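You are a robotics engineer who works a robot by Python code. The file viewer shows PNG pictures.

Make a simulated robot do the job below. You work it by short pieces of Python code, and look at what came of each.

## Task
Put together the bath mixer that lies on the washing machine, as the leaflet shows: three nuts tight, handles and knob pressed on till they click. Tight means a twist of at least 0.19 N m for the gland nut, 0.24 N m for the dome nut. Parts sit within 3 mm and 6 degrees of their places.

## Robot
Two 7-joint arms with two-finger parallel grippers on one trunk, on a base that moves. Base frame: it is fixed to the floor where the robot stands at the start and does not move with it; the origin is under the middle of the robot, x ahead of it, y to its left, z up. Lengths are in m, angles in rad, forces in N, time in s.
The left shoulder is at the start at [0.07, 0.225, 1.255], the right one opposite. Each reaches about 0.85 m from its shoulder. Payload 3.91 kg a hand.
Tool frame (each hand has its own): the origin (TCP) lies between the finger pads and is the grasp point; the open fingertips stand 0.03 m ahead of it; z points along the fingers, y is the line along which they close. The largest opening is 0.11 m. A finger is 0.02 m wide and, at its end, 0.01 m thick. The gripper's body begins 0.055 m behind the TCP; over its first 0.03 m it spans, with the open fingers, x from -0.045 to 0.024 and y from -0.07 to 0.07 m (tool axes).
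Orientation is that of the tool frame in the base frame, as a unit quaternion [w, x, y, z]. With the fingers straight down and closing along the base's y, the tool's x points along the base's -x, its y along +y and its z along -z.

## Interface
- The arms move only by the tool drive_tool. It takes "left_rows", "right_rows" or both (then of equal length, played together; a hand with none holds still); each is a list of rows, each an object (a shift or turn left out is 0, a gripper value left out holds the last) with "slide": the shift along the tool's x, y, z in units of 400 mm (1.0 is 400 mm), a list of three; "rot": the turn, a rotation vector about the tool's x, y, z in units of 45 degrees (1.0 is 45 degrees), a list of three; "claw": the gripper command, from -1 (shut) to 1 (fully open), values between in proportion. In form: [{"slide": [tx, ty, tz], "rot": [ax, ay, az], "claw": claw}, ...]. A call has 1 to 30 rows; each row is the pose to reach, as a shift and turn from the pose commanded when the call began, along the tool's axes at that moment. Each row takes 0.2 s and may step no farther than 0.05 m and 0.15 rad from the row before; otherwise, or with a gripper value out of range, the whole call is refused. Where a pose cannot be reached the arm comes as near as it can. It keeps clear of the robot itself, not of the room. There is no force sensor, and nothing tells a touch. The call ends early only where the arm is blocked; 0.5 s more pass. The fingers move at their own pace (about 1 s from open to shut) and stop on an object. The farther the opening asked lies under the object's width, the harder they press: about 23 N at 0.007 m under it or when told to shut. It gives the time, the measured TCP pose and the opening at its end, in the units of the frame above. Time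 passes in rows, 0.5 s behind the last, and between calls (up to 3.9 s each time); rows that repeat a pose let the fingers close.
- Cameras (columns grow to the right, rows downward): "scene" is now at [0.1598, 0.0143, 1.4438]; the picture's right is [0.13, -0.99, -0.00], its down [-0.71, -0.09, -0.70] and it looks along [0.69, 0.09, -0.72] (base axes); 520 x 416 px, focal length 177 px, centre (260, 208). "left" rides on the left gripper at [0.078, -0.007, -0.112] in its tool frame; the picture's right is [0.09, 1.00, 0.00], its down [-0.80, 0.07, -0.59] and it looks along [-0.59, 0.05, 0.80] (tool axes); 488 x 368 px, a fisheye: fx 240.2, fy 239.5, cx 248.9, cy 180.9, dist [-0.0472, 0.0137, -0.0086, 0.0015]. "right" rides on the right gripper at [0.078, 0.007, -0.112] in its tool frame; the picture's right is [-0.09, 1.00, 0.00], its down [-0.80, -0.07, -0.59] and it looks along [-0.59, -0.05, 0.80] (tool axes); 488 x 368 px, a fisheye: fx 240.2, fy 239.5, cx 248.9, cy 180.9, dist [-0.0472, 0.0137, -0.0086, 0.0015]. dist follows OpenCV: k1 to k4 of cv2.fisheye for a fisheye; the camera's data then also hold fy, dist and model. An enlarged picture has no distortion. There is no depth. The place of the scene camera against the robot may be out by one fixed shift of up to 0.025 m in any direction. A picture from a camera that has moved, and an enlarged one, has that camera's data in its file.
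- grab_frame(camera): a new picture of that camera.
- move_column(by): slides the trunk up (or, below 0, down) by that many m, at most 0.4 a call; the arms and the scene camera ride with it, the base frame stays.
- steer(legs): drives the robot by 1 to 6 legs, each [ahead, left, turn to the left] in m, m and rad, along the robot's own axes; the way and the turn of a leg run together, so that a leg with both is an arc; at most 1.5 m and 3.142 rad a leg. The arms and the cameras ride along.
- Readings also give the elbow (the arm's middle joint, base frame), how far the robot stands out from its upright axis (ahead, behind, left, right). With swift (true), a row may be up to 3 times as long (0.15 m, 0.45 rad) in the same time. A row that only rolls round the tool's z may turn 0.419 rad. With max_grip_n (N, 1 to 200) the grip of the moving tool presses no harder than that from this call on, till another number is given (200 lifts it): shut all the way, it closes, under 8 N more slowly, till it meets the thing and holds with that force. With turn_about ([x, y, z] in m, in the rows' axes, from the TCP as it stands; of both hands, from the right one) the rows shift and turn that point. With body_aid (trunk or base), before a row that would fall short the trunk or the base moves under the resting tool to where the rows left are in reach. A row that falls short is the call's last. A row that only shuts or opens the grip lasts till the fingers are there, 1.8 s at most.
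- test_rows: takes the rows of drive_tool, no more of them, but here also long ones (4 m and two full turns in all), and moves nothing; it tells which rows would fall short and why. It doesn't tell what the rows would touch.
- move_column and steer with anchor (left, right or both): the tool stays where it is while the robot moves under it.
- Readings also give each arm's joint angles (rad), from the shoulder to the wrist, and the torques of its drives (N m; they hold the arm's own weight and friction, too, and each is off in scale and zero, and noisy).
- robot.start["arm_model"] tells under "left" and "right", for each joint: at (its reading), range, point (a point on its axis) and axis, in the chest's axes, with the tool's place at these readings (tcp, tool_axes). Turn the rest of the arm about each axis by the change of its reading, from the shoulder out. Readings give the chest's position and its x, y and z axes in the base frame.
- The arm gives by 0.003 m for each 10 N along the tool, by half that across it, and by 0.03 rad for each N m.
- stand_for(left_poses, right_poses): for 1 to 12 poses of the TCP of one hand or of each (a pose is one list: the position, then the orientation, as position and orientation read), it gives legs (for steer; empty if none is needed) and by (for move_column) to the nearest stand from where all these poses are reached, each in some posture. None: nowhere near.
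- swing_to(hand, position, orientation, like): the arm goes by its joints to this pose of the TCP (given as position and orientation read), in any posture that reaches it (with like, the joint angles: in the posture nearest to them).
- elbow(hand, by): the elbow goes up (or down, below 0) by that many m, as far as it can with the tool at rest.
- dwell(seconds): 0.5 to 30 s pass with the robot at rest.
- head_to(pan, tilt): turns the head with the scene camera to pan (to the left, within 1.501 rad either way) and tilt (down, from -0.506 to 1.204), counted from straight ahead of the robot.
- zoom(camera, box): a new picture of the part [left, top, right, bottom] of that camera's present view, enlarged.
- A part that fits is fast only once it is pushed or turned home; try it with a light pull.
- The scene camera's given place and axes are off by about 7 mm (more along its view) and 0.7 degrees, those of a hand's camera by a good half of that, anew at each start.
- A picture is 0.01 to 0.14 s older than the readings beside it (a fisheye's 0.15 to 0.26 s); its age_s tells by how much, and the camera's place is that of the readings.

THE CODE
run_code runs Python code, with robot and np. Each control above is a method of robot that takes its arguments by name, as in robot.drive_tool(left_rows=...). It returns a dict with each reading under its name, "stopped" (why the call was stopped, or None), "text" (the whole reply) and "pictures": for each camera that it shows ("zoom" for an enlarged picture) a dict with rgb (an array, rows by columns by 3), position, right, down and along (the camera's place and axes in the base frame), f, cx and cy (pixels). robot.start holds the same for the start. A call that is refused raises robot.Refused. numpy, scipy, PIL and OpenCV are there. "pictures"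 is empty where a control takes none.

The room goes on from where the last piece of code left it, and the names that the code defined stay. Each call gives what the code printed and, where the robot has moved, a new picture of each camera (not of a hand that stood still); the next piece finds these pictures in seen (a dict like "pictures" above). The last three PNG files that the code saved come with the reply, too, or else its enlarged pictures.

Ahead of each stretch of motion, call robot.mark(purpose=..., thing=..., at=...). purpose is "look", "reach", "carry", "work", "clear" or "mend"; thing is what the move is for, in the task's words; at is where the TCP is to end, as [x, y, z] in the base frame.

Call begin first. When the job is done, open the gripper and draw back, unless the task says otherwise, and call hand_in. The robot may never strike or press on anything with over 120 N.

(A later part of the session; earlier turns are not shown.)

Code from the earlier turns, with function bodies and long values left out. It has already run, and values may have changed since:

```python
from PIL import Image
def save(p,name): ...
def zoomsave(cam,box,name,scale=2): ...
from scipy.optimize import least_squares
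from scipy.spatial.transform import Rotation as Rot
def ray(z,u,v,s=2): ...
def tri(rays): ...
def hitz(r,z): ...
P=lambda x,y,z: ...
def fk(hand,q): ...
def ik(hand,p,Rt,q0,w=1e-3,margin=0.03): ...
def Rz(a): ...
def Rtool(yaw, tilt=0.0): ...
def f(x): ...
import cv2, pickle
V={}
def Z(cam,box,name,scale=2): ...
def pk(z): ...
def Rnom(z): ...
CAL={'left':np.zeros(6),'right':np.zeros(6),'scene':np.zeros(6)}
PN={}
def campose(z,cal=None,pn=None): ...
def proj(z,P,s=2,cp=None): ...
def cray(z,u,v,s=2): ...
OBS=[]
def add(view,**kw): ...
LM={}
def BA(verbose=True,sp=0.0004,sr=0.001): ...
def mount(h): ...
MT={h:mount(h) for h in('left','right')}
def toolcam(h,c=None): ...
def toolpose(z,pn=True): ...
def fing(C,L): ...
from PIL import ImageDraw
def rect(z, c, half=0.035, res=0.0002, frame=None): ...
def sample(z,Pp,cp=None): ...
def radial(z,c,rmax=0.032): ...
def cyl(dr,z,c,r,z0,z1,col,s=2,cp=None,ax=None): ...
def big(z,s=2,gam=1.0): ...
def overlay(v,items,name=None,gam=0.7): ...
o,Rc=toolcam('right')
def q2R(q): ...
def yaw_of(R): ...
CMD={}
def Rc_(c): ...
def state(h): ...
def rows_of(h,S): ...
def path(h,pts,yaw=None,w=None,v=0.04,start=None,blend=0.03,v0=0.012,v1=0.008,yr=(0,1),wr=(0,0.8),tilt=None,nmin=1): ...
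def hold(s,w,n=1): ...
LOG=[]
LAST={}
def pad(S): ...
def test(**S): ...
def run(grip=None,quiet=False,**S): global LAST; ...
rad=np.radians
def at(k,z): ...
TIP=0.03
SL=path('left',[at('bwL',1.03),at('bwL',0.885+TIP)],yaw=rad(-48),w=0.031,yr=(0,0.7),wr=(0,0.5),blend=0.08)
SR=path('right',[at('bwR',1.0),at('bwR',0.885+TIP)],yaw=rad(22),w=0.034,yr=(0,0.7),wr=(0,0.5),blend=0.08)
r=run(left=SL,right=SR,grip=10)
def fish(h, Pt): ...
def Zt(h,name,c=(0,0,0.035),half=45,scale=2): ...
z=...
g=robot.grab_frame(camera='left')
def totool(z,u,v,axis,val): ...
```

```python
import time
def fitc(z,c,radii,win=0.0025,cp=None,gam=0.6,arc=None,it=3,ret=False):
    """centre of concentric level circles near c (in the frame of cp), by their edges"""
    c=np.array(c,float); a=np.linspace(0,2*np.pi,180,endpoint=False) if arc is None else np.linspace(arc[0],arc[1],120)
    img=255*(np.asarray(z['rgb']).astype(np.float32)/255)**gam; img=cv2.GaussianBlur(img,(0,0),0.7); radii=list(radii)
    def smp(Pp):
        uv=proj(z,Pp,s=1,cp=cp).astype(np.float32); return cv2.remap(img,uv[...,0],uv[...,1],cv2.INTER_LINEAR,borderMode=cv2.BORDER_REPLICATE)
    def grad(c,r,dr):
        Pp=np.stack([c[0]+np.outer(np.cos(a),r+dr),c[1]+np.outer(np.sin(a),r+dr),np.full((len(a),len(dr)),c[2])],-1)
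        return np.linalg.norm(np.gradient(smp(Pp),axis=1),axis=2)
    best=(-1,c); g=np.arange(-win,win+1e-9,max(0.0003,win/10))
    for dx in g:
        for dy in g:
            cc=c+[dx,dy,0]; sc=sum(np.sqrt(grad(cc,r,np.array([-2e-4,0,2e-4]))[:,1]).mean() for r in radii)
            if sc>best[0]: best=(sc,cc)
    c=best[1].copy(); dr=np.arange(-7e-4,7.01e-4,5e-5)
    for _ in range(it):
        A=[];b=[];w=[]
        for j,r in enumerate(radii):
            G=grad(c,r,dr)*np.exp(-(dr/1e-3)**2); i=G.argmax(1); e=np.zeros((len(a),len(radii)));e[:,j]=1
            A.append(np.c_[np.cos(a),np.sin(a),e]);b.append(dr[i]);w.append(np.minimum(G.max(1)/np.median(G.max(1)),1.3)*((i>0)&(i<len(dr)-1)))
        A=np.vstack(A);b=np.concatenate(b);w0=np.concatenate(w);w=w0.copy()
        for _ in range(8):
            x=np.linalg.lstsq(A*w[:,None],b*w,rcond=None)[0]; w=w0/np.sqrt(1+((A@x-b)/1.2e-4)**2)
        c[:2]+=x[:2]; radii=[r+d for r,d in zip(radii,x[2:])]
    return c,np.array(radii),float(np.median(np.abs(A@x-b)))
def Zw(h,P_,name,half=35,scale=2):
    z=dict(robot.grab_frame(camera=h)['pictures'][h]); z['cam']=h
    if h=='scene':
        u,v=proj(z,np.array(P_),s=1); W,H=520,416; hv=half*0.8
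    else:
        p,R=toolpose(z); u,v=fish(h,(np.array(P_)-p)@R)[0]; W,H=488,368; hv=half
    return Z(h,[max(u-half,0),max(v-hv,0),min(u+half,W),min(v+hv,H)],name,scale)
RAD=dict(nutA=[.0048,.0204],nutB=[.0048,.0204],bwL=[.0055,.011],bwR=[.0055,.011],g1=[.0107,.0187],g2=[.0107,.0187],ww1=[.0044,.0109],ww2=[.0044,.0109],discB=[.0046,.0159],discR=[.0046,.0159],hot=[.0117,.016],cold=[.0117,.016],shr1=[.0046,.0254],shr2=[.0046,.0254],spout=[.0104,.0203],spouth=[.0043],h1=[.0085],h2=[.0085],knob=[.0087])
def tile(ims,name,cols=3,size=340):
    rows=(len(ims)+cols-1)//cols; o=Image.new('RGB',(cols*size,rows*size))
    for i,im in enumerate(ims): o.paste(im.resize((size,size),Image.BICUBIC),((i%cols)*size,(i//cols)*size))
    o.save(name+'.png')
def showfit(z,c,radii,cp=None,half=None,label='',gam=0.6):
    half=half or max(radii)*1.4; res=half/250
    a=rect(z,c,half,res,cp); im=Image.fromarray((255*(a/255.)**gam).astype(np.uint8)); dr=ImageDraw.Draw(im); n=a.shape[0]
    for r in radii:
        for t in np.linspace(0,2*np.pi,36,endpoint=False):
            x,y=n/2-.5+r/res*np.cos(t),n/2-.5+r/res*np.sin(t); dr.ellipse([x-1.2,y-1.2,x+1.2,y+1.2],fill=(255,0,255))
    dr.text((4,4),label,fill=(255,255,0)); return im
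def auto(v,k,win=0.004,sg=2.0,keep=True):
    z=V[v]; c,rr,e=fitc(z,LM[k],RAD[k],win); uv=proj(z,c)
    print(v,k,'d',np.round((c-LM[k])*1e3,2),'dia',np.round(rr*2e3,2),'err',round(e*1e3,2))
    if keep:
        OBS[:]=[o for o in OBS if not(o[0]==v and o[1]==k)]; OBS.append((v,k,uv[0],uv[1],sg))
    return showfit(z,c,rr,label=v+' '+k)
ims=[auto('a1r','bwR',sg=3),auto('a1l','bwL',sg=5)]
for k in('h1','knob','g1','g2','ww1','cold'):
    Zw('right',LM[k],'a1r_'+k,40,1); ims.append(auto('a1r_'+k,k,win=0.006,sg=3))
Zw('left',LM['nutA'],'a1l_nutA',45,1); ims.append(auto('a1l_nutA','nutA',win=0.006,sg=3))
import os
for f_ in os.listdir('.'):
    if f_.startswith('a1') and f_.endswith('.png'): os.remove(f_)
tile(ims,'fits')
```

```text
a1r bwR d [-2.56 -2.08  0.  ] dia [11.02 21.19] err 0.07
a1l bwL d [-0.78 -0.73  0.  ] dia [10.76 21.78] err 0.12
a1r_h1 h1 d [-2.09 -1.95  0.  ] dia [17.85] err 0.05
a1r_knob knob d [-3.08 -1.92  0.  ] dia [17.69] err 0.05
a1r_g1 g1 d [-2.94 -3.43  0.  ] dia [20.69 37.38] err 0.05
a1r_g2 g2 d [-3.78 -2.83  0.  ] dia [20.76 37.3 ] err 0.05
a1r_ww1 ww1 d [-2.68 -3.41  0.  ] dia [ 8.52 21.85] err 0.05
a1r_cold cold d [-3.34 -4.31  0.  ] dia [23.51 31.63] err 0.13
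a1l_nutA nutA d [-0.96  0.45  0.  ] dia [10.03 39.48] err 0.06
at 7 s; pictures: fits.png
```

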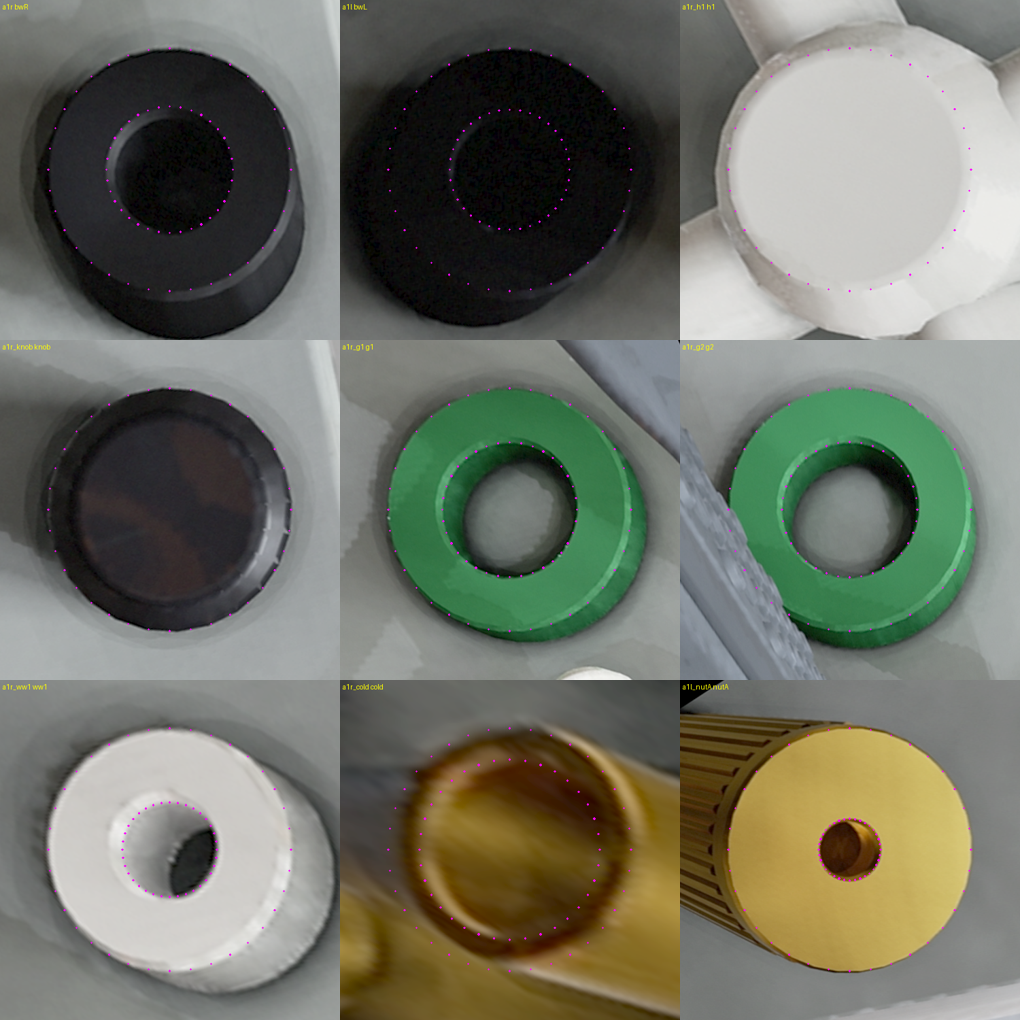

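```python
OBS[:]=[o for o in OBS if o[0]!='a1r_cold']
PP={}   # pose priors: key -> (view, list of (p,R,sp,sr))
def prior(v,p,R,sp=0.0007,sr=0.002): PP.setdefault(pk(V[v]),(V[v],[]))[1].append((np.array(p,float),R,sp,sr))
prior('zl1',[0.5183,0.2758,1.1973],q2R([0,0,1,0])); prior('zr1',[0.5421,-0.1691,1.1884],q2R([0,0,1,0]))
prior('l1a',[0.6707,0.39,1.1963],q2R([0,-0.085,0.996,-0.001])); prior('r1a',[0.7677,-0.0443,1.1881],q2R([-0.001,-0.085,0.996,-0.001]))
def prior_now(v):
    h=V[v]['cam']; PP.pop(pk(V[v]),None); l=[a for a in LOG if a[0]==h][-1]
    prior(v,l[2],l[3],0.0008,0.003); prior(v,CMD[h]['p'],Rc_(CMD[h]),0.001,0.004)
prior_now('a1l');prior_now('a1r')
# finger corners: view, x sign, y sign, opening, pixel
FO=[('rf1',1,-1,.1101,(708,195)),('rf1',-1,-1,.1101,(786,399)),('rf2',1,1,.1101,(138,222)),('rf2',-1,1,.1101,(114,398)),
    ('lf1',1,-1,.1099,(778,223)),('lf1',-1,-1,.1099,(803,405)),('lf2',1,1,.1099,(209,216)),('lf2',-1,1,.1099,(151,388)),
    ('a1l',1,-1,.038,(218,433)),('a1l',1,1,.038,(777,479)),('a1r',1,-1,.0372,(181,479)),('a1r',1,1,.0372,(771,429)),('a1r',-1,-1,.0372,(225,718))]
# the scene camera's view of the fingertips: view, hand view, x sign, y sign, opening, pixel
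SO=[('sf1','lf1',1,1,.1099,(406,741)),('sf1','lf1',-1,1,.1099,(448,695)),('sf2','rf1',1,-1,.1101,(669,737)),('sf2','rf1',-1,-1,.1101,(642,688))]
XP=np.array([0.001,0.0098])
def BA(verbose=True):
    global XP
    names=sorted({o[1] for o in OBS}); keys=sorted({pk(V[o[0]]) for o in OBS}|{pk(V[o[0]]) for o in SO}|{pk(V[o[1]]) for o in SO})
    for n in names:
        if n not in LM: LM[n]=tri([cray(V[o[0]],o[2],o[3]) for o in OBS if o[1]==n])[0]
    cams=['left','right','scene']; ni={n:i for i,n in enumerate(names)}; ki={k:i for i,k in enumerate(keys)}
    x0=np.r_[np.concatenate([CAL[c] for c in cams]),np.concatenate([PN.get(k,np.zeros(6)) for k in keys]),np.concatenate([LM[n] for n in names]),XP]
    byv={}
    for o in OBS: byv.setdefault(o[0],[]).append(o)
    pre=[(V[v],Rnom(V[v]),cams.index(V[v]['cam']),ki[pk(V[v])],np.array([ni[o[1]] for o in os_]),np.array([[o[2],o[3]] for o in os_]),np.array([o[4] for o in os_])) for v,os_ in byv.items()]
    sc=np.array([[.004,.004,.006]+[.005]*3]*2+[[.015]*3+[.01]*3])
    sn=np.array([[0.0007]*3+[0.0015]*3 if k[0]=='scene' else [0.0013]*3+[0.002]*3 for k in keys])
    RN0={}
    def rn(z):
        k=pk(z)
        if k not in RN0: RN0[k]=Rnom(z)
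        return RN0[k]
    def f(x):
        C=x[:18].reshape(3,6);N=x[18:18+6*len(keys)].reshape(-1,6);L=x[18+6*len(keys):-2].reshape(-1,3);dl,hw=x[-2:]
        RC=Rot.from_rotvec(C[:,3:]).as_matrix();RN=Rot.from_rotvec(N[:,3:]).as_matrix()
        res=[]
        def cp_(z):
            R=rn(z);ci=cams.index(z['cam']);k=ki[pk(z)]; return z['position']+R@C[ci,:3]+N[k,:3],RN[k]@R@RC[ci]
        def tp_(z):
            k=ki[pk(z)];t,Rm=MT[z['cam']];R=RN[k]@rn(z)@Rm.T; return z['position']+N[k,:3]-R@t,R
        for z,R,ci,k,idx,uv,sg in pre:
            res.append(((proj(z,L[idx],cp=(z['position']+R@C[ci,:3]+N[k,:3],RN[k]@R@RC[ci]))-uv)/sg[:,None]).ravel())
        res+= [(C/sc).ravel(),(N/sn).ravel(),[(hw-0.01)/0.0005]]
        for k,(z,ls) in PP.items():
            if k in ki:
                p,R=tp_(z)
                for p0,R0_,sp,sr in ls:
                    E=R@R0_.T; res+=[(p-p0)/sp,np.array([E[2,1]-E[1,2],E[0,2]-E[2,0],E[1,0]-E[0,1]])/2/sr]
        tc={h:(MT[h][0]+MT[h][1]@C[i,:3],MT[h][1]@RC[i]) for i,h in enumerate(cams[:2])}
        for v,sx,sy,w,uv in FO: res.append((proj(V[v],np.array([sx*hw,sy*(w/2+dl),0.03]),cp=tc[V[v]['cam']])-uv)/2.5)
        for v,hv,sx,sy,w,uv in SO:
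            p,R=tp_(V[hv]); res.append((proj(V[v],p+R@np.array([sx*hw,sy*(w/2+dl),0.03]),cp=cp_(V[v]))-uv)/2.5)
        return np.concatenate(res)
    s=least_squares(f,x0,x_scale=0.001,loss='soft_l1',f_scale=2.0,max_nfev=25)
    x=s.x; cov=np.linalg.inv(s.jac.T@s.jac); sd=np.sqrt(np.diag(cov)); XP=x[-2:]
    for i,c in enumerate(cams): CAL[c]=x[6*i:6*i+6]
    for k,i in ki.items(): PN[k]=x[18+6*i:24+6*i]
    b=18+6*len(keys)
    for n,i in ni.items(): LM[n]=x[b+3*i:b+3*i+3]
    if verbose:
        print('cost',s.cost,len(s.fun)-len(x),'XP',XP*1e3,sd[-2:]*1e3)
        for i,c in enumerate(cams): print(c,np.round(CAL[c]*1e3,2),np.round(sd[6*i:6*i+6]*1e3,2))
        if verbose>1:
            for k in keys: print(k[0],np.array(k[1:4]),np.round(PN[k]*1e3,2))
            for n,i in ni.items(): print(n,LM[n],np.round(sd[b+3*i:b+3*i+3]*1e3,1))
            print(np.round(s.fun[-2*(len(FO)+len(SO)):]*2.5,1))
        for o in OBS:
            e=proj(V[o[0]],LM[o[1]])-o[2:4]
            if np.abs(e).max()>2.5*o[4]: print('  out',o[:2],np.round(e,1))
t0=time.time();BA(2);print(time.time()-t0)
for n in('a1l','a1r'): print(toolpose(V[n]))
```

```text
cost 39.344863142570404 271 XP [1.3599 9.8002] [0.1276 0.0757]
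left [ 2.27 -3.5  -4.72  2.51  0.31  1.16] [0.35 0.38 0.53 2.14 1.86 1.38]
right [ 1.05 -6.64  7.44 -6.76  0.48  3.92] [0.3  0.35 0.49 2.16 1.76 1.25]
scene [-0.52 14.04 -0.83  3.8  -3.31 -0.31] [1.58 1.54 0.91 2.52 2.35 1.57]
left [0.4403 0.2684 1.3088] [-0.17  0.4   0.65  0.38  0.67  0.08]
left [0.5805 0.3956 1.0282] [ 1.1   0.03  0.35 -0.37  1.67  0.61]
left [0.5954 0.3704 1.3091] [-0.31  0.02 -0.55 -0.52 -0.12 -1.03]
right [ 0.463  -0.1627  1.3009] [ 0.4   0.46 -0.04  0.48  0.4   0.47]
right [ 0.6209 -0.1979  1.0266] [ 1.55  2.42  0.93  0.42 -1.67  0.95]
right [ 0.6898 -0.0506  1.3013] [ 0.45 -0.09 -0.41  0.47 -0.1  -0.67]
scene [0.1598 0.0143 1.4438] [-0.59 -0.23  0.31  0.12  0.36 -0.66]
scene [0.361  0.0722 1.4437] [ 0.51  0.32 -0.33  0.02 -0.45  0.72]
bwL [0.6398 0.3427 0.8684] [0.8 0.6 1.3]
bwR [ 0.6951 -0.1716  0.8701] [0.7 0.5 1.1]
cold [0.709  0.0545 0.9186] [0.6 0.5 0.9]
discB [ 0.8422 -0.002   0.8675] [1.  0.7 1.3]
discR [ 0.892  -0.1339  0.867 ] [1.2 0.8 1.4]
dome [ 0.891  -0.0776  0.8807] [2.7 0.9 2.7]
g1 [ 0.7114 -0.079   0.8655] [0.6 0.5 0.8]
g2 [ 0.7458 -0.1427  0.8656] [0.8 0.5 1. ]
h1 [ 0.6491 -0.12    0.8963] [0.6 0.5 0.8]
h2 [ 0.8094 -0.0872  0.8958] [0.9 0.6 1.1]
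hot [0.7089 0.2046 0.9181] [0.6 0.5 0.9]
knob [ 0.6261 -0.1879  0.883 ] [0.6 0.5 1.3]
nutA [0.5526 0.3019 0.9035] [0.5 0.5 0.8]
nutB [0.7818 0.3491 0.904 ] [0.9 0.8 1.1]
post [0.7087 0.1297 0.9799] [0.6 0.5 0.7]
rod [0.6587 0.1295 0.972 ] [0.5 0.5 0.7]
shr1 [0.6986 0.3384 0.9176] [0.9 0.7 1.2]
shr2 [0.804  0.2633 0.9176] [0.8 0.6 1. ]
spB [ 0.802  -0.0181  0.9378] [0.8 0.5 0.9]
spR [0.6344 0.3    0.9382] [0.6 0.6 1. ]
spout [0.8149 0.1685 0.9147] [0.8 0.6 1. ]
spouth [0.8245 0.1196 0.9107] [0.8 0.6 1. ]
ww1 [ 0.7106 -0.0287  0.8652] [0.6 0.5 0.8]
ww2 [ 0.7672 -0.0169  0.8654] [0.8 0.6 1.1]
[ 0.3 -0.5 -2.5  0.6  0.7 -0.5 -0.9 -1.  -0.4  0.1  0.2 -0.6  0.  -1.9  1.2  2.4  0.6  1.3 -0.7 -1.3 -1.4  0.2  0.3  1.2  2.5 -0.7  0.3 -0.6  0.1  0.5 -1.7
  0.8 -0.5  0.3]
2.5197012424468994
(array([0.6387, 0.3422, 0.916 ]), array([[-0.6687,  0.7435, -0.0014],
       [ 0.7435,  0.6687,  0.0006],
       [ 0.0014, -0.0007, -1.    ]]))
(array([ 0.6974, -0.1725,  0.9151]), array([[-0.9274, -0.374 , -0.0006],
       [-0.374 ,  0.9274,  0.0003],
       [ 0.0005,  0.0005, -1.    ]]))
at 7 s; pictures: none, as the robot has not moved
```

```python
ZM=0.8607
OFF={h:toolpose(V[v])[0]-CMD[h]['p'] for h,v in(('left','a1l'),('right','a1r'))}; print(OFF)
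S={}
for h,k in(('left','bwL'),('right','bwR')):
    s=path(h,[at(k,ZM+0.004+TIP)-OFF[h]],v0=0.006,v1=0.004); S[h]=s+hold(s[-1],0.0)
robot.mark(purpose='reach',thing='black seat washers',at=[float(a) for a in at('bwL',ZM+0.034)])
r=run(grip=10,**S)
Zt('left','a2l',(0,0,0.03),42);Zt('right','a2r',(0,0,0.03),42)
for n in('a2l','a2r'): print(toolpose(V[n])[0])
```

```text
{'left': array([-0.0022, -0.0003,  0.001 ]), 'right': array([ 0.0003, -0.0008,  0.0001])}
left t 9.3 n 5 cmd [0.642  0.3431 0.8937] yaw -48.0 dp [-3.  -1.6  0.3] dr [ 4.3  4.7 -2.8] w 0.0219 
   q [1.806, 0.733, -2.217, 1.726, -1.068, 0.098, 1.522] tau [21.38, -0.53, 8.7, -1.03, 0.15, 0.02, -0.18] chest z 1.2531
right t 9.3 n 5 cmd [ 0.6948 -0.1708  0.8946] yaw 22.0 dp [-1.5 -1.   0.5] dr [2.  0.4 0.2] w 0.0211 
   q [1.775, 0.963, -2.15, 1.834, -1.141, 0.005, 2.196] tau [12.99, -0.9, 7.8, -0.03, 0.33, 0.08, 0.13] chest z 1.2531
[0.6392 0.3418 0.8937]
[ 0.6945 -0.1715  0.8947]
at 9 s; pictures: scene, right, left, a2l.png, a2r.png
```

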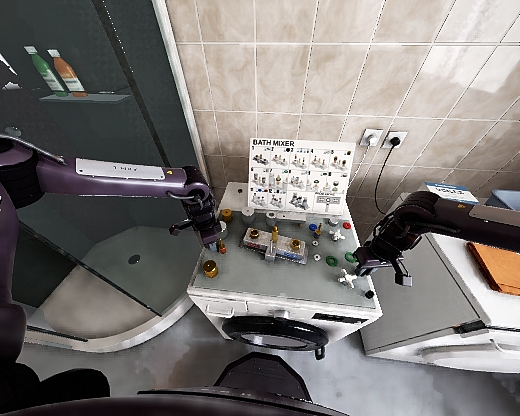

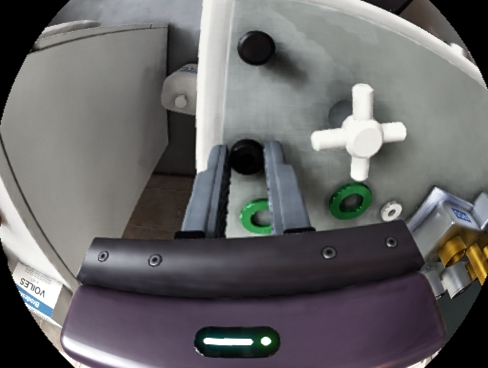

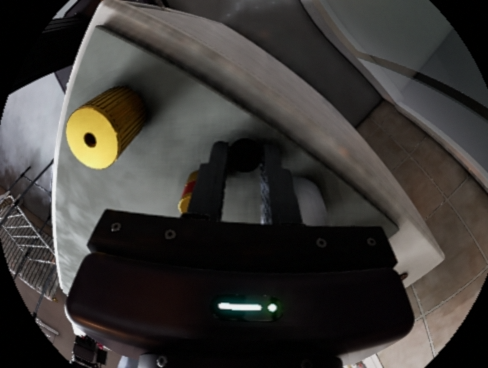

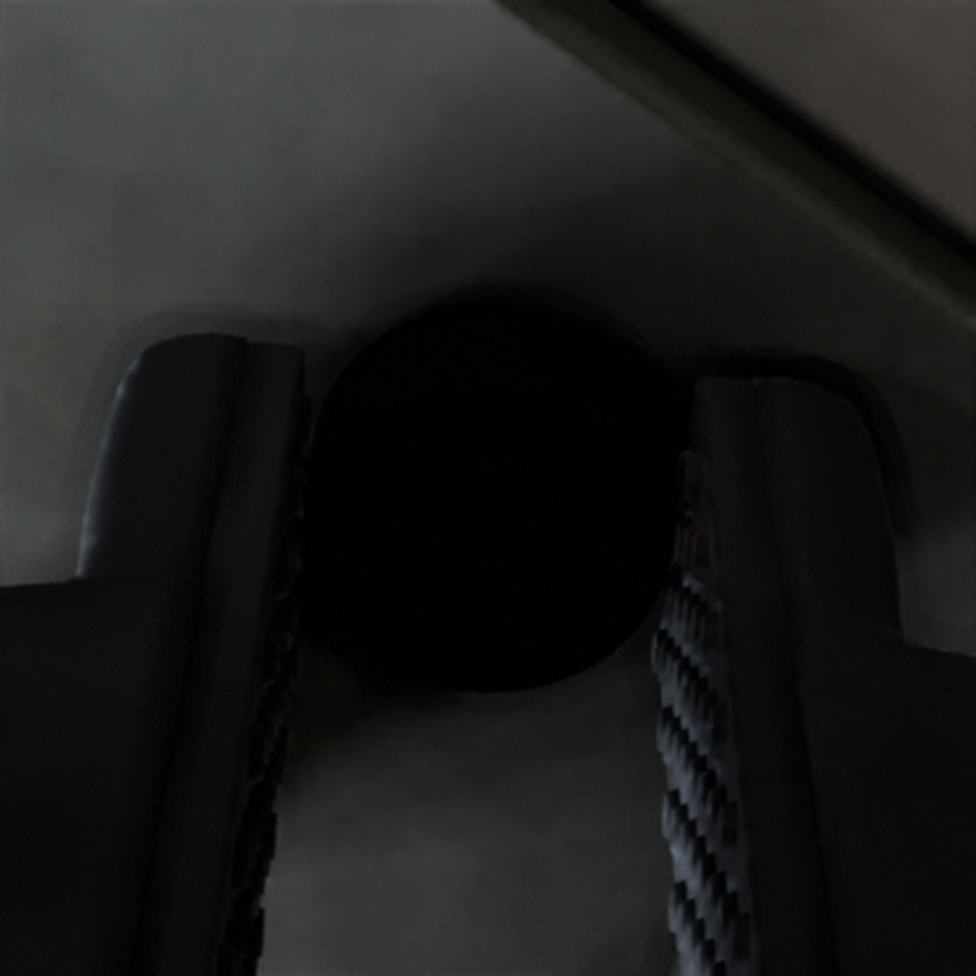

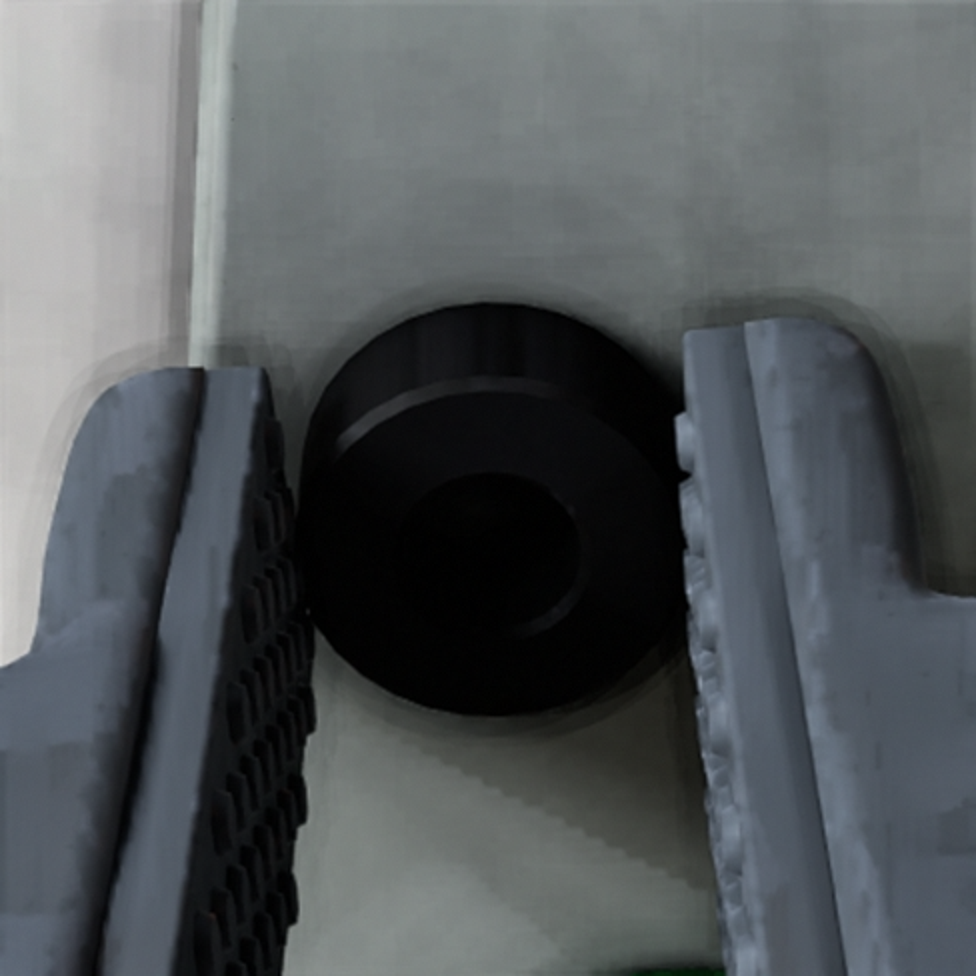

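```python
for v,uv in [('a2l',(303,348)),('a2l',(697,378)),('a2r',(264,366)),('a2r',(685,331))]: print(v,totool(V[v],*uv,2,0.03)*1e3)
FLIP=np.diag([-1.,1.,-1.])
def tframe(h):
    # camera pose in a 'level' tool frame: x away from the camera, y = tool y, z up, origin at TCP
    o,R=toolcam(h); return FLIP@o,FLIP@R
ims=[]
for v in('a2l','a2r'):
    h=V[v]['cam']; cp=tframe(h)
    c,rr,e=fitc(V[v],[0,0,-0.0255],[0.0108],cp=cp,arc=(-1.0,1.0),win=0.003); print(v,'top',c*1e3,rr*2e3,e)
    ims.append(showfit(V[v],c,rr,cp=cp,gam=0.4))
    c,rr,e=fitc(V[v],[0,0,-0.0335],[0.011],cp=cp,arc=(np.pi-1.0,np.pi+1.0),win=0.003); print(v,'bottom',c*1e3,rr*2e3,e)
    ims.append(showfit(V[v],c,rr,cp=cp,gam=0.4))
tile(ims,'fits',2,480)
```

```text
a2l [  9.6062 -11.9496  30.    ]
a2l [ 9.6509 11.7395 30.    ]
a2r [  9.8114 -11.5732  30.    ]
a2r [ 9.8229 11.7698 30.    ]
a2l top [ -0.0568  -0.1275 -25.5   ] [22.5345] 4.8280997801908554e-05
a2l bottom [ -2.7683   1.1157 -33.5   ] [20.9164] 8.750473354623064e-05
a2r top [  0.7255   0.1526 -25.5   ] [22.3388] 4.150149116797865e-05
a2r bottom [  0.2924   0.1733 -33.5   ] [22.2252] 9.878895820819725e-06
at 9 s; pictures: fits.png
```

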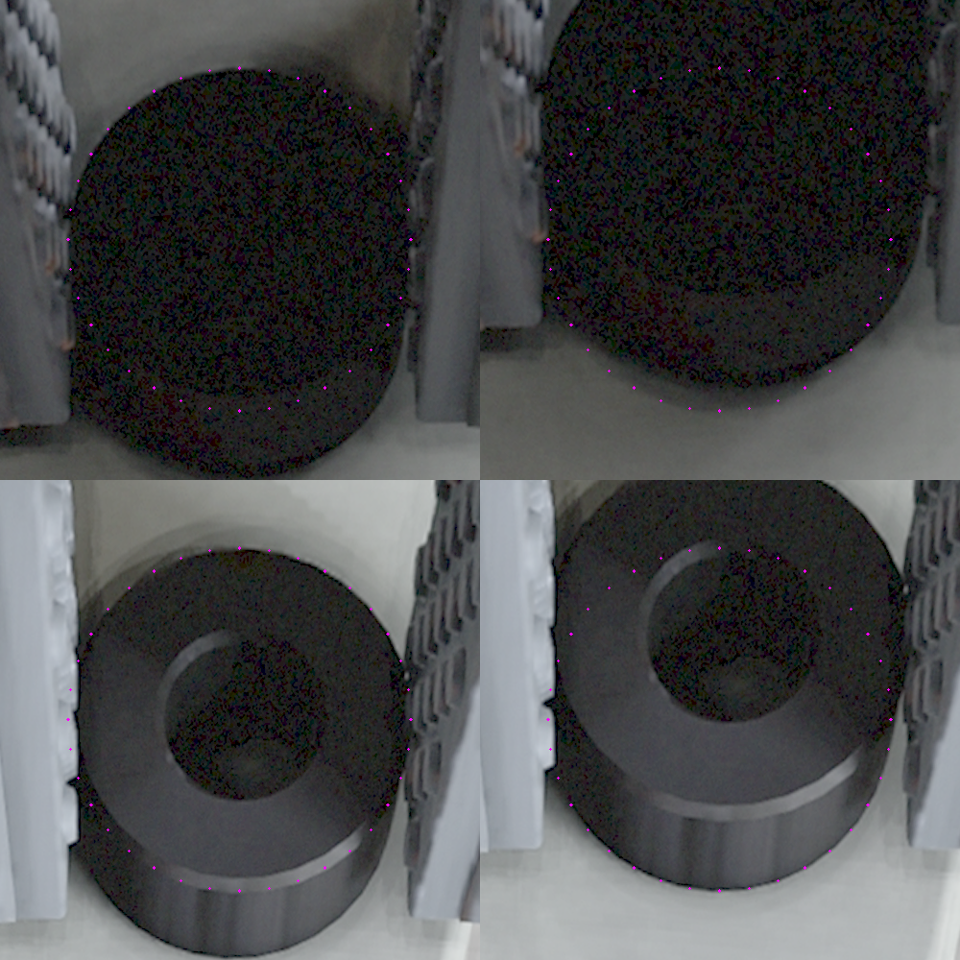

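```python
FO+=[('a2l',1,-1,.0217,(303,348)),('a2l',1,1,.0217,(697,378)),('a2r',1,-1,.0213,(264,366)),('a2r',1,1,.0213,(685,331))]
BA(1); ZM=float(np.mean([LM[k][2] for k in('ww1','ww2','g1','g2')])-0.0049); print(ZM,LM['hot'],LM['cold'],LM['bwL'],LM['bwR'])
def up(h,z): return np.r_[CMD[h]['p'][:2],z]
zs=LM['hot'][2]
SL=path('left',[up('left',1.005),at('hot',1.005)-OFF['left']*[1,1,0],at('hot',zs+0.006+0.0345)-OFF['left']],blend=0.03,v=0.035)
SR=path('right',[up('right',0.985),[0.705,-0.045,0.985]],yaw=rad(48),blend=0.05,yr=(0.3,1),nmin=len(SL))
print(np.array(SL)[:,:3])
robot.mark(purpose='carry',thing='black washer to the hot seat',at=[float(a) for a in SL[-1][:3]])
r=run(left=SL,right=SR)
Zt('left','a3l',(0,0,0.038),42); Zw('scene',LM['hot']+[0,0,0.01],'a3s',22)
```

```text
cost 44.50734318980055 279 XP [1.0718 9.7391] [0.088  0.0696]
left [ 2.35 -3.66 -3.89  2.43  0.08  1.09] [0.33 0.37 0.44 2.13 1.83 1.37]
right [ 0.93 -6.71  8.3  -6.7   1.05  3.92] [0.29 0.34 0.41 2.15 1.72 1.24]
scene [-0.21 13.84 -0.21  3.35 -3.74 -0.28] [1.56 1.53 0.88 2.5  2.33 1.56]
0.8599165766597129 [0.7092 0.2047 0.9176] [0.7094 0.0545 0.918 ] [0.64   0.3427 0.8681] [ 0.6955 -0.1715  0.8695]
[[0.642  0.3431 0.9053]
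 [0.642  0.3431 0.9308]
 [0.642  0.3431 0.9646]
 [0.6451 0.3369 0.9968]
 [0.6593 0.3086 1.005 ]
 [0.6745 0.2783 1.005 ]
 [0.6897 0.2481 1.005 ]
 [0.7047 0.2182 1.0023]
 [0.7112 0.2054 0.9818]
 [0.7114 0.205  0.9648]
 [0.7114 0.205  0.957 ]]
left t 12.7 n 11 cmd [0.7114 0.205  0.957 ] yaw -48.0 dp [-2.2 -1.3  2. ] dr [ 2.6  1.  -0.9] w 0.0219 
   q [1.829, 0.319, -2.051, 1.494, -1.194, 0.272, 1.728] tau [25.96, 1.73, 9.08, -2.45, -0.04, -0.04, -0.17] chest z 1.2542
right t 12.7 n 11 cmd [ 0.705 -0.045  0.985] yaw 48.0 dp [-1.9 -1.   0.3] dr [2.8 3.5 0.9] w 0.021 
   q [1.934, 0.618, -2.056, 1.808, -1.239, 0.223, 2.058] tau [16.77, 0.45, 7.63, -2.33, -0.05, -0.12, 0.13] chest z 1.2542
at 13 s; pictures: scene, right, left, a3l.png, a3s.png
```

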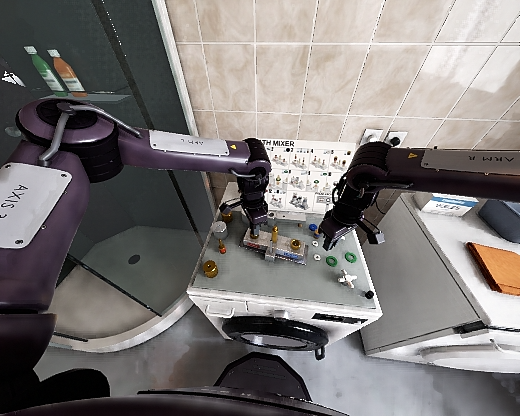

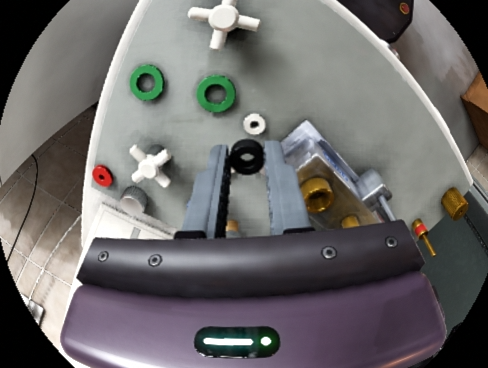

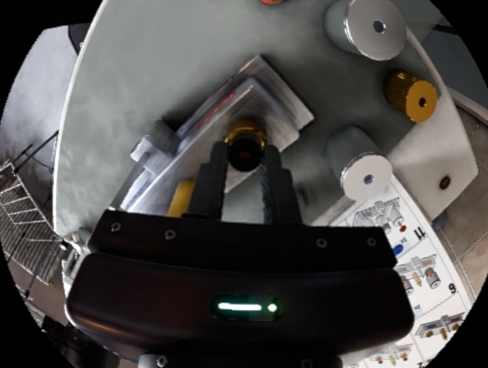

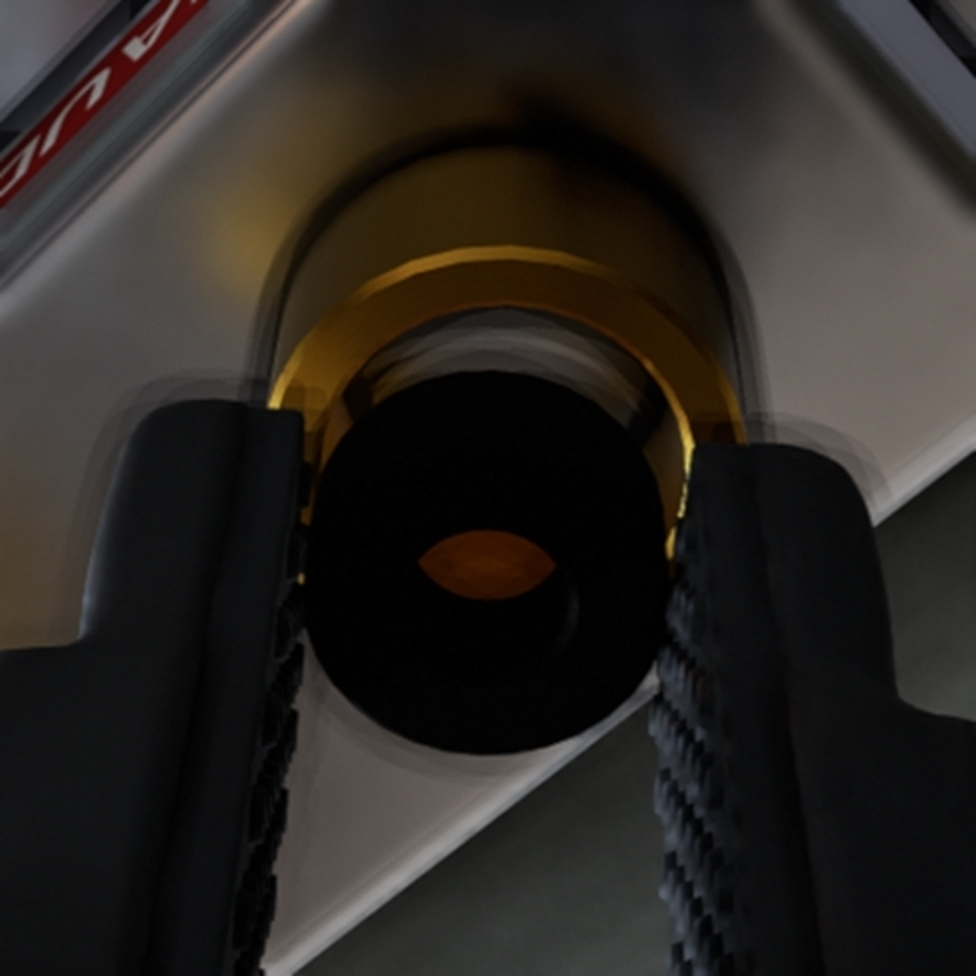

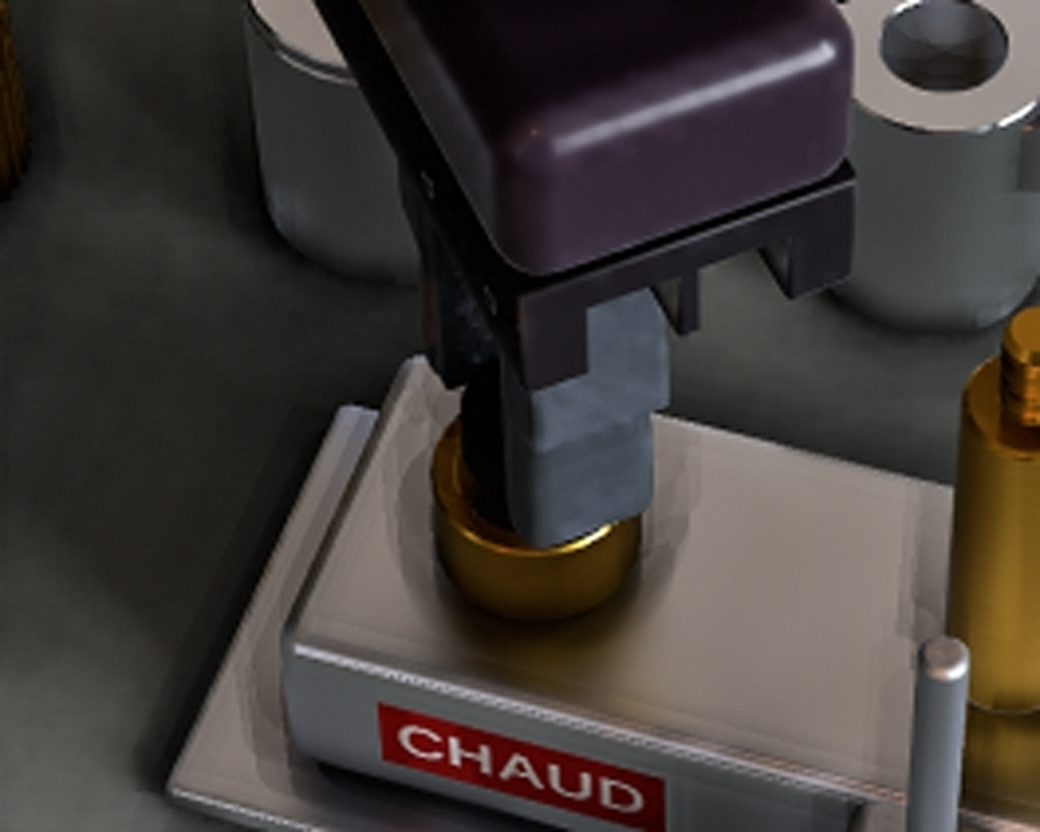

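```python
def clean():
    for f_ in os.listdir('.'):
        if f_.endswith('.png'): os.remove(f_)
def look(h,tag,ks,win=0.003,sg=3):
    ims=[]
    for k in ks:
        n=tag+'_'+k; Zw(h,LM[k],n,36,1); os.remove(n+'.png')
        if pk(V[n]) not in PP: prior_now(n)
        ims.append(auto(n,k,win=win,sg=sg))
    return ims
ims=look('left','a3l',['shr1','nutB','shr2'],0.004)+look('right','a3r',['g1','g2','ww1','h1','h2','discR','cold'],0.004)
BA(1)
z=V['a3l']; a0=rad(180-48)
c,rr,e=fitc(z,LM['hot'],[0.0122,0.0153],win=0.002,arc=(a0-1.2,a0+1.2)); print(c-LM['hot'],rr*2e3,e)
ims.append(showfit(z,c,rr))
p,R=toolpose(z); print('tcp',p,R[:,2])
cp=tframe('left')
c2,rr,e=fitc(z,[0,0,-0.0335],[0.011],cp=cp,arc=(np.pi-1.2,np.pi+1.2),win=0.002); print('bottom',c2*1e3,rr*2e3,e); ims.append(showfit(z,c2,rr,cp=cp))
print('washer-seat',(p+R@FLIP@c2-c)*1e3)
tile(ims,'fits',4,260)
```

```text
a3l_shr1 shr1 d [-1.53 -0.39  0.  ] dia [ 9.33 50.3 ] err 0.05
a3l_nutB nutB d [-2.08 -0.23  0.  ] dia [ 8.96 40.31] err 0.08
a3l_shr2 shr2 d [-2.76  0.44  0.  ] dia [ 9.46 50.41] err 0.05
a3r_g1 g1 d [-1.17 -0.19  0.  ] dia [21.4  37.51] err 0.09
a3r_g2 g2 d [-0.9  -0.32  0.  ] dia [21.58 37.41] err 0.1
a3r_ww1 ww1 d [-1.41 -0.05  0.  ] dia [ 8.51 21.95] err 0.08
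a3r_h1 h1 d [-1.55  0.17  0.  ] dia [17.28] err 0.1
a3r_h2 h2 d [0.12 0.88 0.  ] dia [17.32] err 0.1
a3r_discR discR d [-0.85  0.1   0.  ] dia [ 8.88 31.9 ] err 0.07
a3r_cold cold d [-1.22  0.19  0.  ] dia [23.87 32.  ] err 0.05
cost 56.42154307710974 323 XP [1.0851 9.7428] [0.0865 0.0692]
left [ 2.31 -3.61 -4.02  2.62  0.34  1.11] [0.3  0.33 0.43 1.95 1.67 1.33]
right [ 0.89 -6.74  8.28 -6.91  1.33  4.01] [0.26 0.32 0.4  1.99 1.56 1.17]
scene [-0.03 14.03 -0.11  3.6  -4.15 -0.51] [1.51 1.41 0.86 2.23 2.23 1.51]
[0.0008 0.0006 0.    ] [23.9904 30.4079] 4.9551994654291345e-05
tcp [0.7097 0.2043 0.9586] [-0.0008  0.001  -1.    ]
bottom [ -0.6448  -0.1286 -33.5   ] [22.2043] 7.907517460714666e-06
washer-seat [-0.771  -0.5638  7.5184]
at 13 s; pictures: fits.png
```

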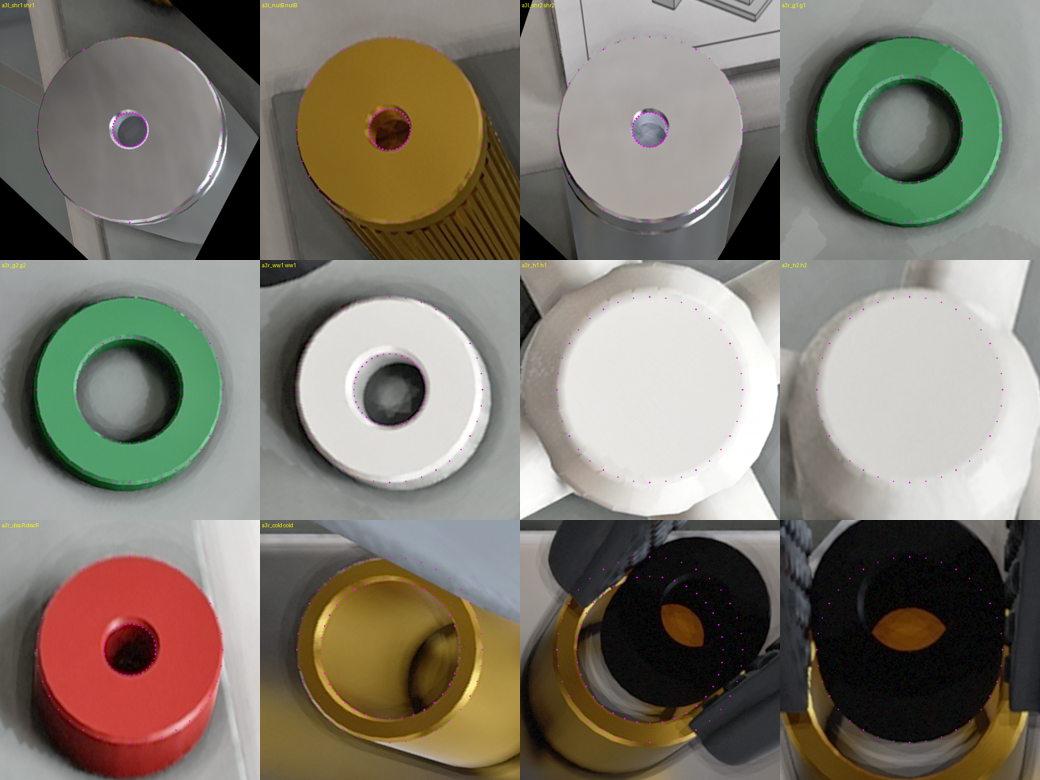

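```python
def rel(h,d): return CMD[h]['p']+np.array(d,float)*1e-3
S=path('left',[rel('left',[0.8,0.6,-3]),rel('left',[0.8,0.6,-10.2])],v0=0.003,v1=0.002,v=0.004,blend=0.001)
robot.mark(purpose='carry',thing='black washer into the hot seat',at=[float(a) for a in S[-1][:3]])
r=run(left=S)
def view(h,name,c=(0,0,0.035),half=42,gam=0.6):
    z=Zt(h,name,c,half,1); big(z,2,gam).save(name+'.png'); return z
clean();view('left','a4l')
```

```text
left t 14.0 n 4 cmd [0.7122 0.2056 0.9468] yaw -48.0 dp [-1.5  0.4  2.1] dr [ 2.6  1.  -0.9] w 0.0219 
   q [1.806, 0.316, -2.058, 1.48, -1.178, 0.257, 1.721] tau [25.46, 1.31, 8.78, -2.44, -0.09, -0.01, -0.21] chest z 1.2542
at 14 s; pictures: scene, left, a4l.png
```

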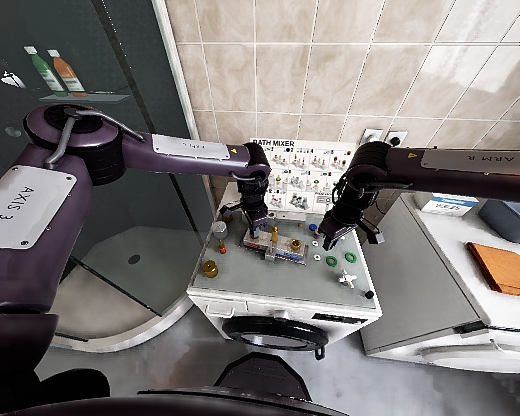

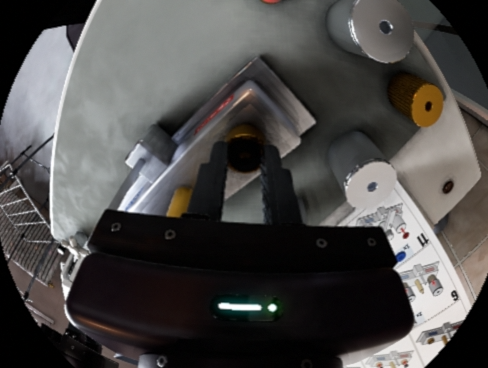

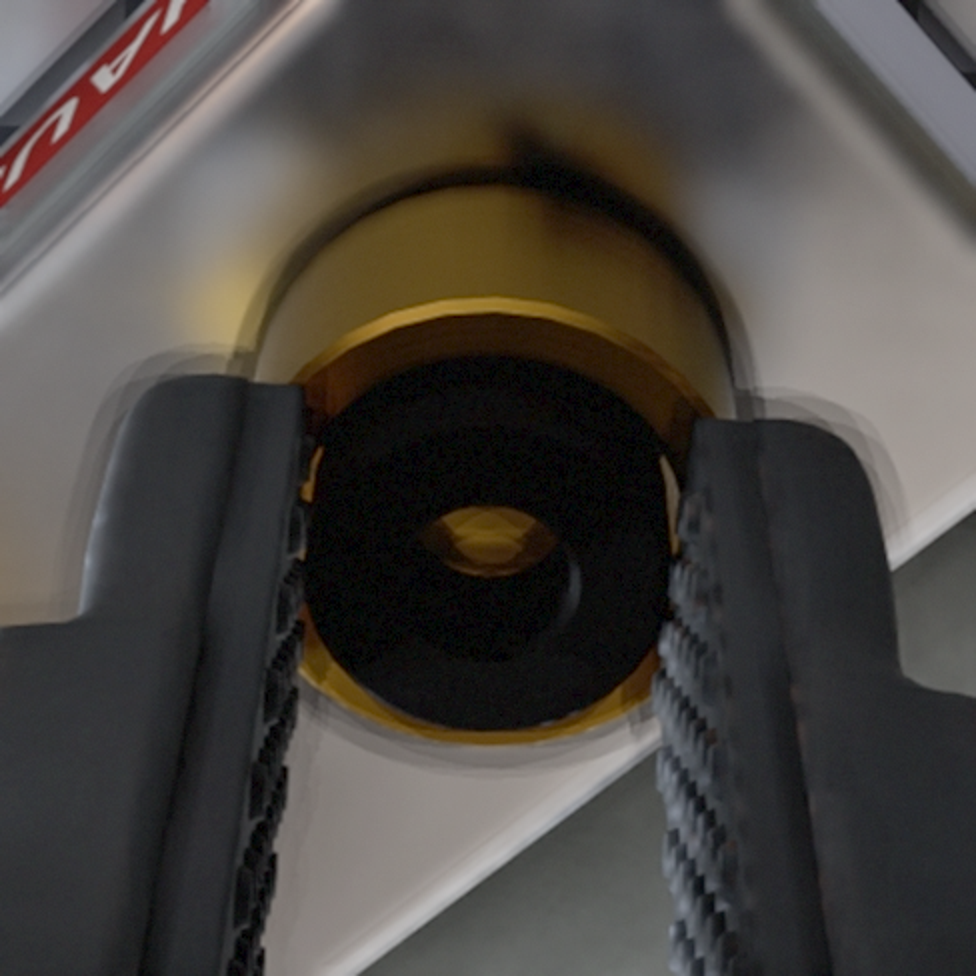

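```python
OFF['left']=toolpose(V['a3l'])[0]-np.array([0.7114,0.205,0.957]); OFF['right']=toolpose(V['a3r_g1'])[0]-CMD['right']['p']; print(OFF)
robot.mark(purpose='clear',thing='black washer in the hot seat',at=[float(a) for a in up('left',1.0)])
s0=hold(state('left'),0.034)
r=run(left=s0)
SL=path('left',[up('left',1.005),at('spR',1.005)-OFF['left']*[1,1,0],at('spR',ZM+0.015+TIP+0.028)-OFF['left']],blend=0.03,v=0.035)
SR=[state('right')]*2+path('right',[at('cold',0.985)-OFF['right']*[1,1,0],at('cold',LM['cold'][2]+0.006+0.0345)-OFF['right']],blend=0.025,v=0.025)
print(len(SL),len(SR))
robot.mark(purpose='carry',thing='black washer to the cold seat',at=[float(a) for a in SR[-1][:3]])
r=run(left=SL,right=SR)
clean();view('right','a5r',(0,0,0.038));view('left','a5l',(0,0,0.03),55); Zw('scene',LM['post']-[0,0,0.05],'a5s',32)
```

```text
{'left': array([-0.0017, -0.0007,  0.0016]), 'right': array([-0.0015, -0.0011,  0.0001])}
left t 14.7 n 1 cmd [0.7122 0.2056 0.9468] yaw -48.0 dp [-1.4  0.9  2.3] dr [ 1.6  3.7 -0.9] w 0.0339 
   q [1.808, 0.316, -2.058, 1.478, -1.18, 0.258, 1.719] tau [26.58, 1.93, 9.1, -2.11, 0.01, -0.07, -0.16] chest z 1.2542
9 9
left t 17.7 n 9 cmd [0.6363 0.3008 0.9313] yaw -48.0 dp [-1.5 -0.8  2.8] dr [ 1.6  3.7 -0.9] w 0.0339 
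   q [1.869, 0.686, -2.155, 1.822, -1.138, 0.124, 1.656] tau [21.81, -0.17, 9.06, -1.34, 0.07, -0.04, -0.19] chest z 1.2555
right t 17.7 n 9 cmd [0.711  0.0557 0.9583] yaw 48.0 dp [-1.8 -1.9  1.4] dr [2.8 3.5 0.9] w 0.021 
   q [1.817, 0.305, -2.011, 1.567, -1.204, 0.236, 2.157] tau [18.11, 1.82, 7.72, -2.14, -0.01, -0.17, 0.11] chest z 1.2555
at 18 s; pictures: scene, right, left, a5r.png, a5l.png, a5s.png
```

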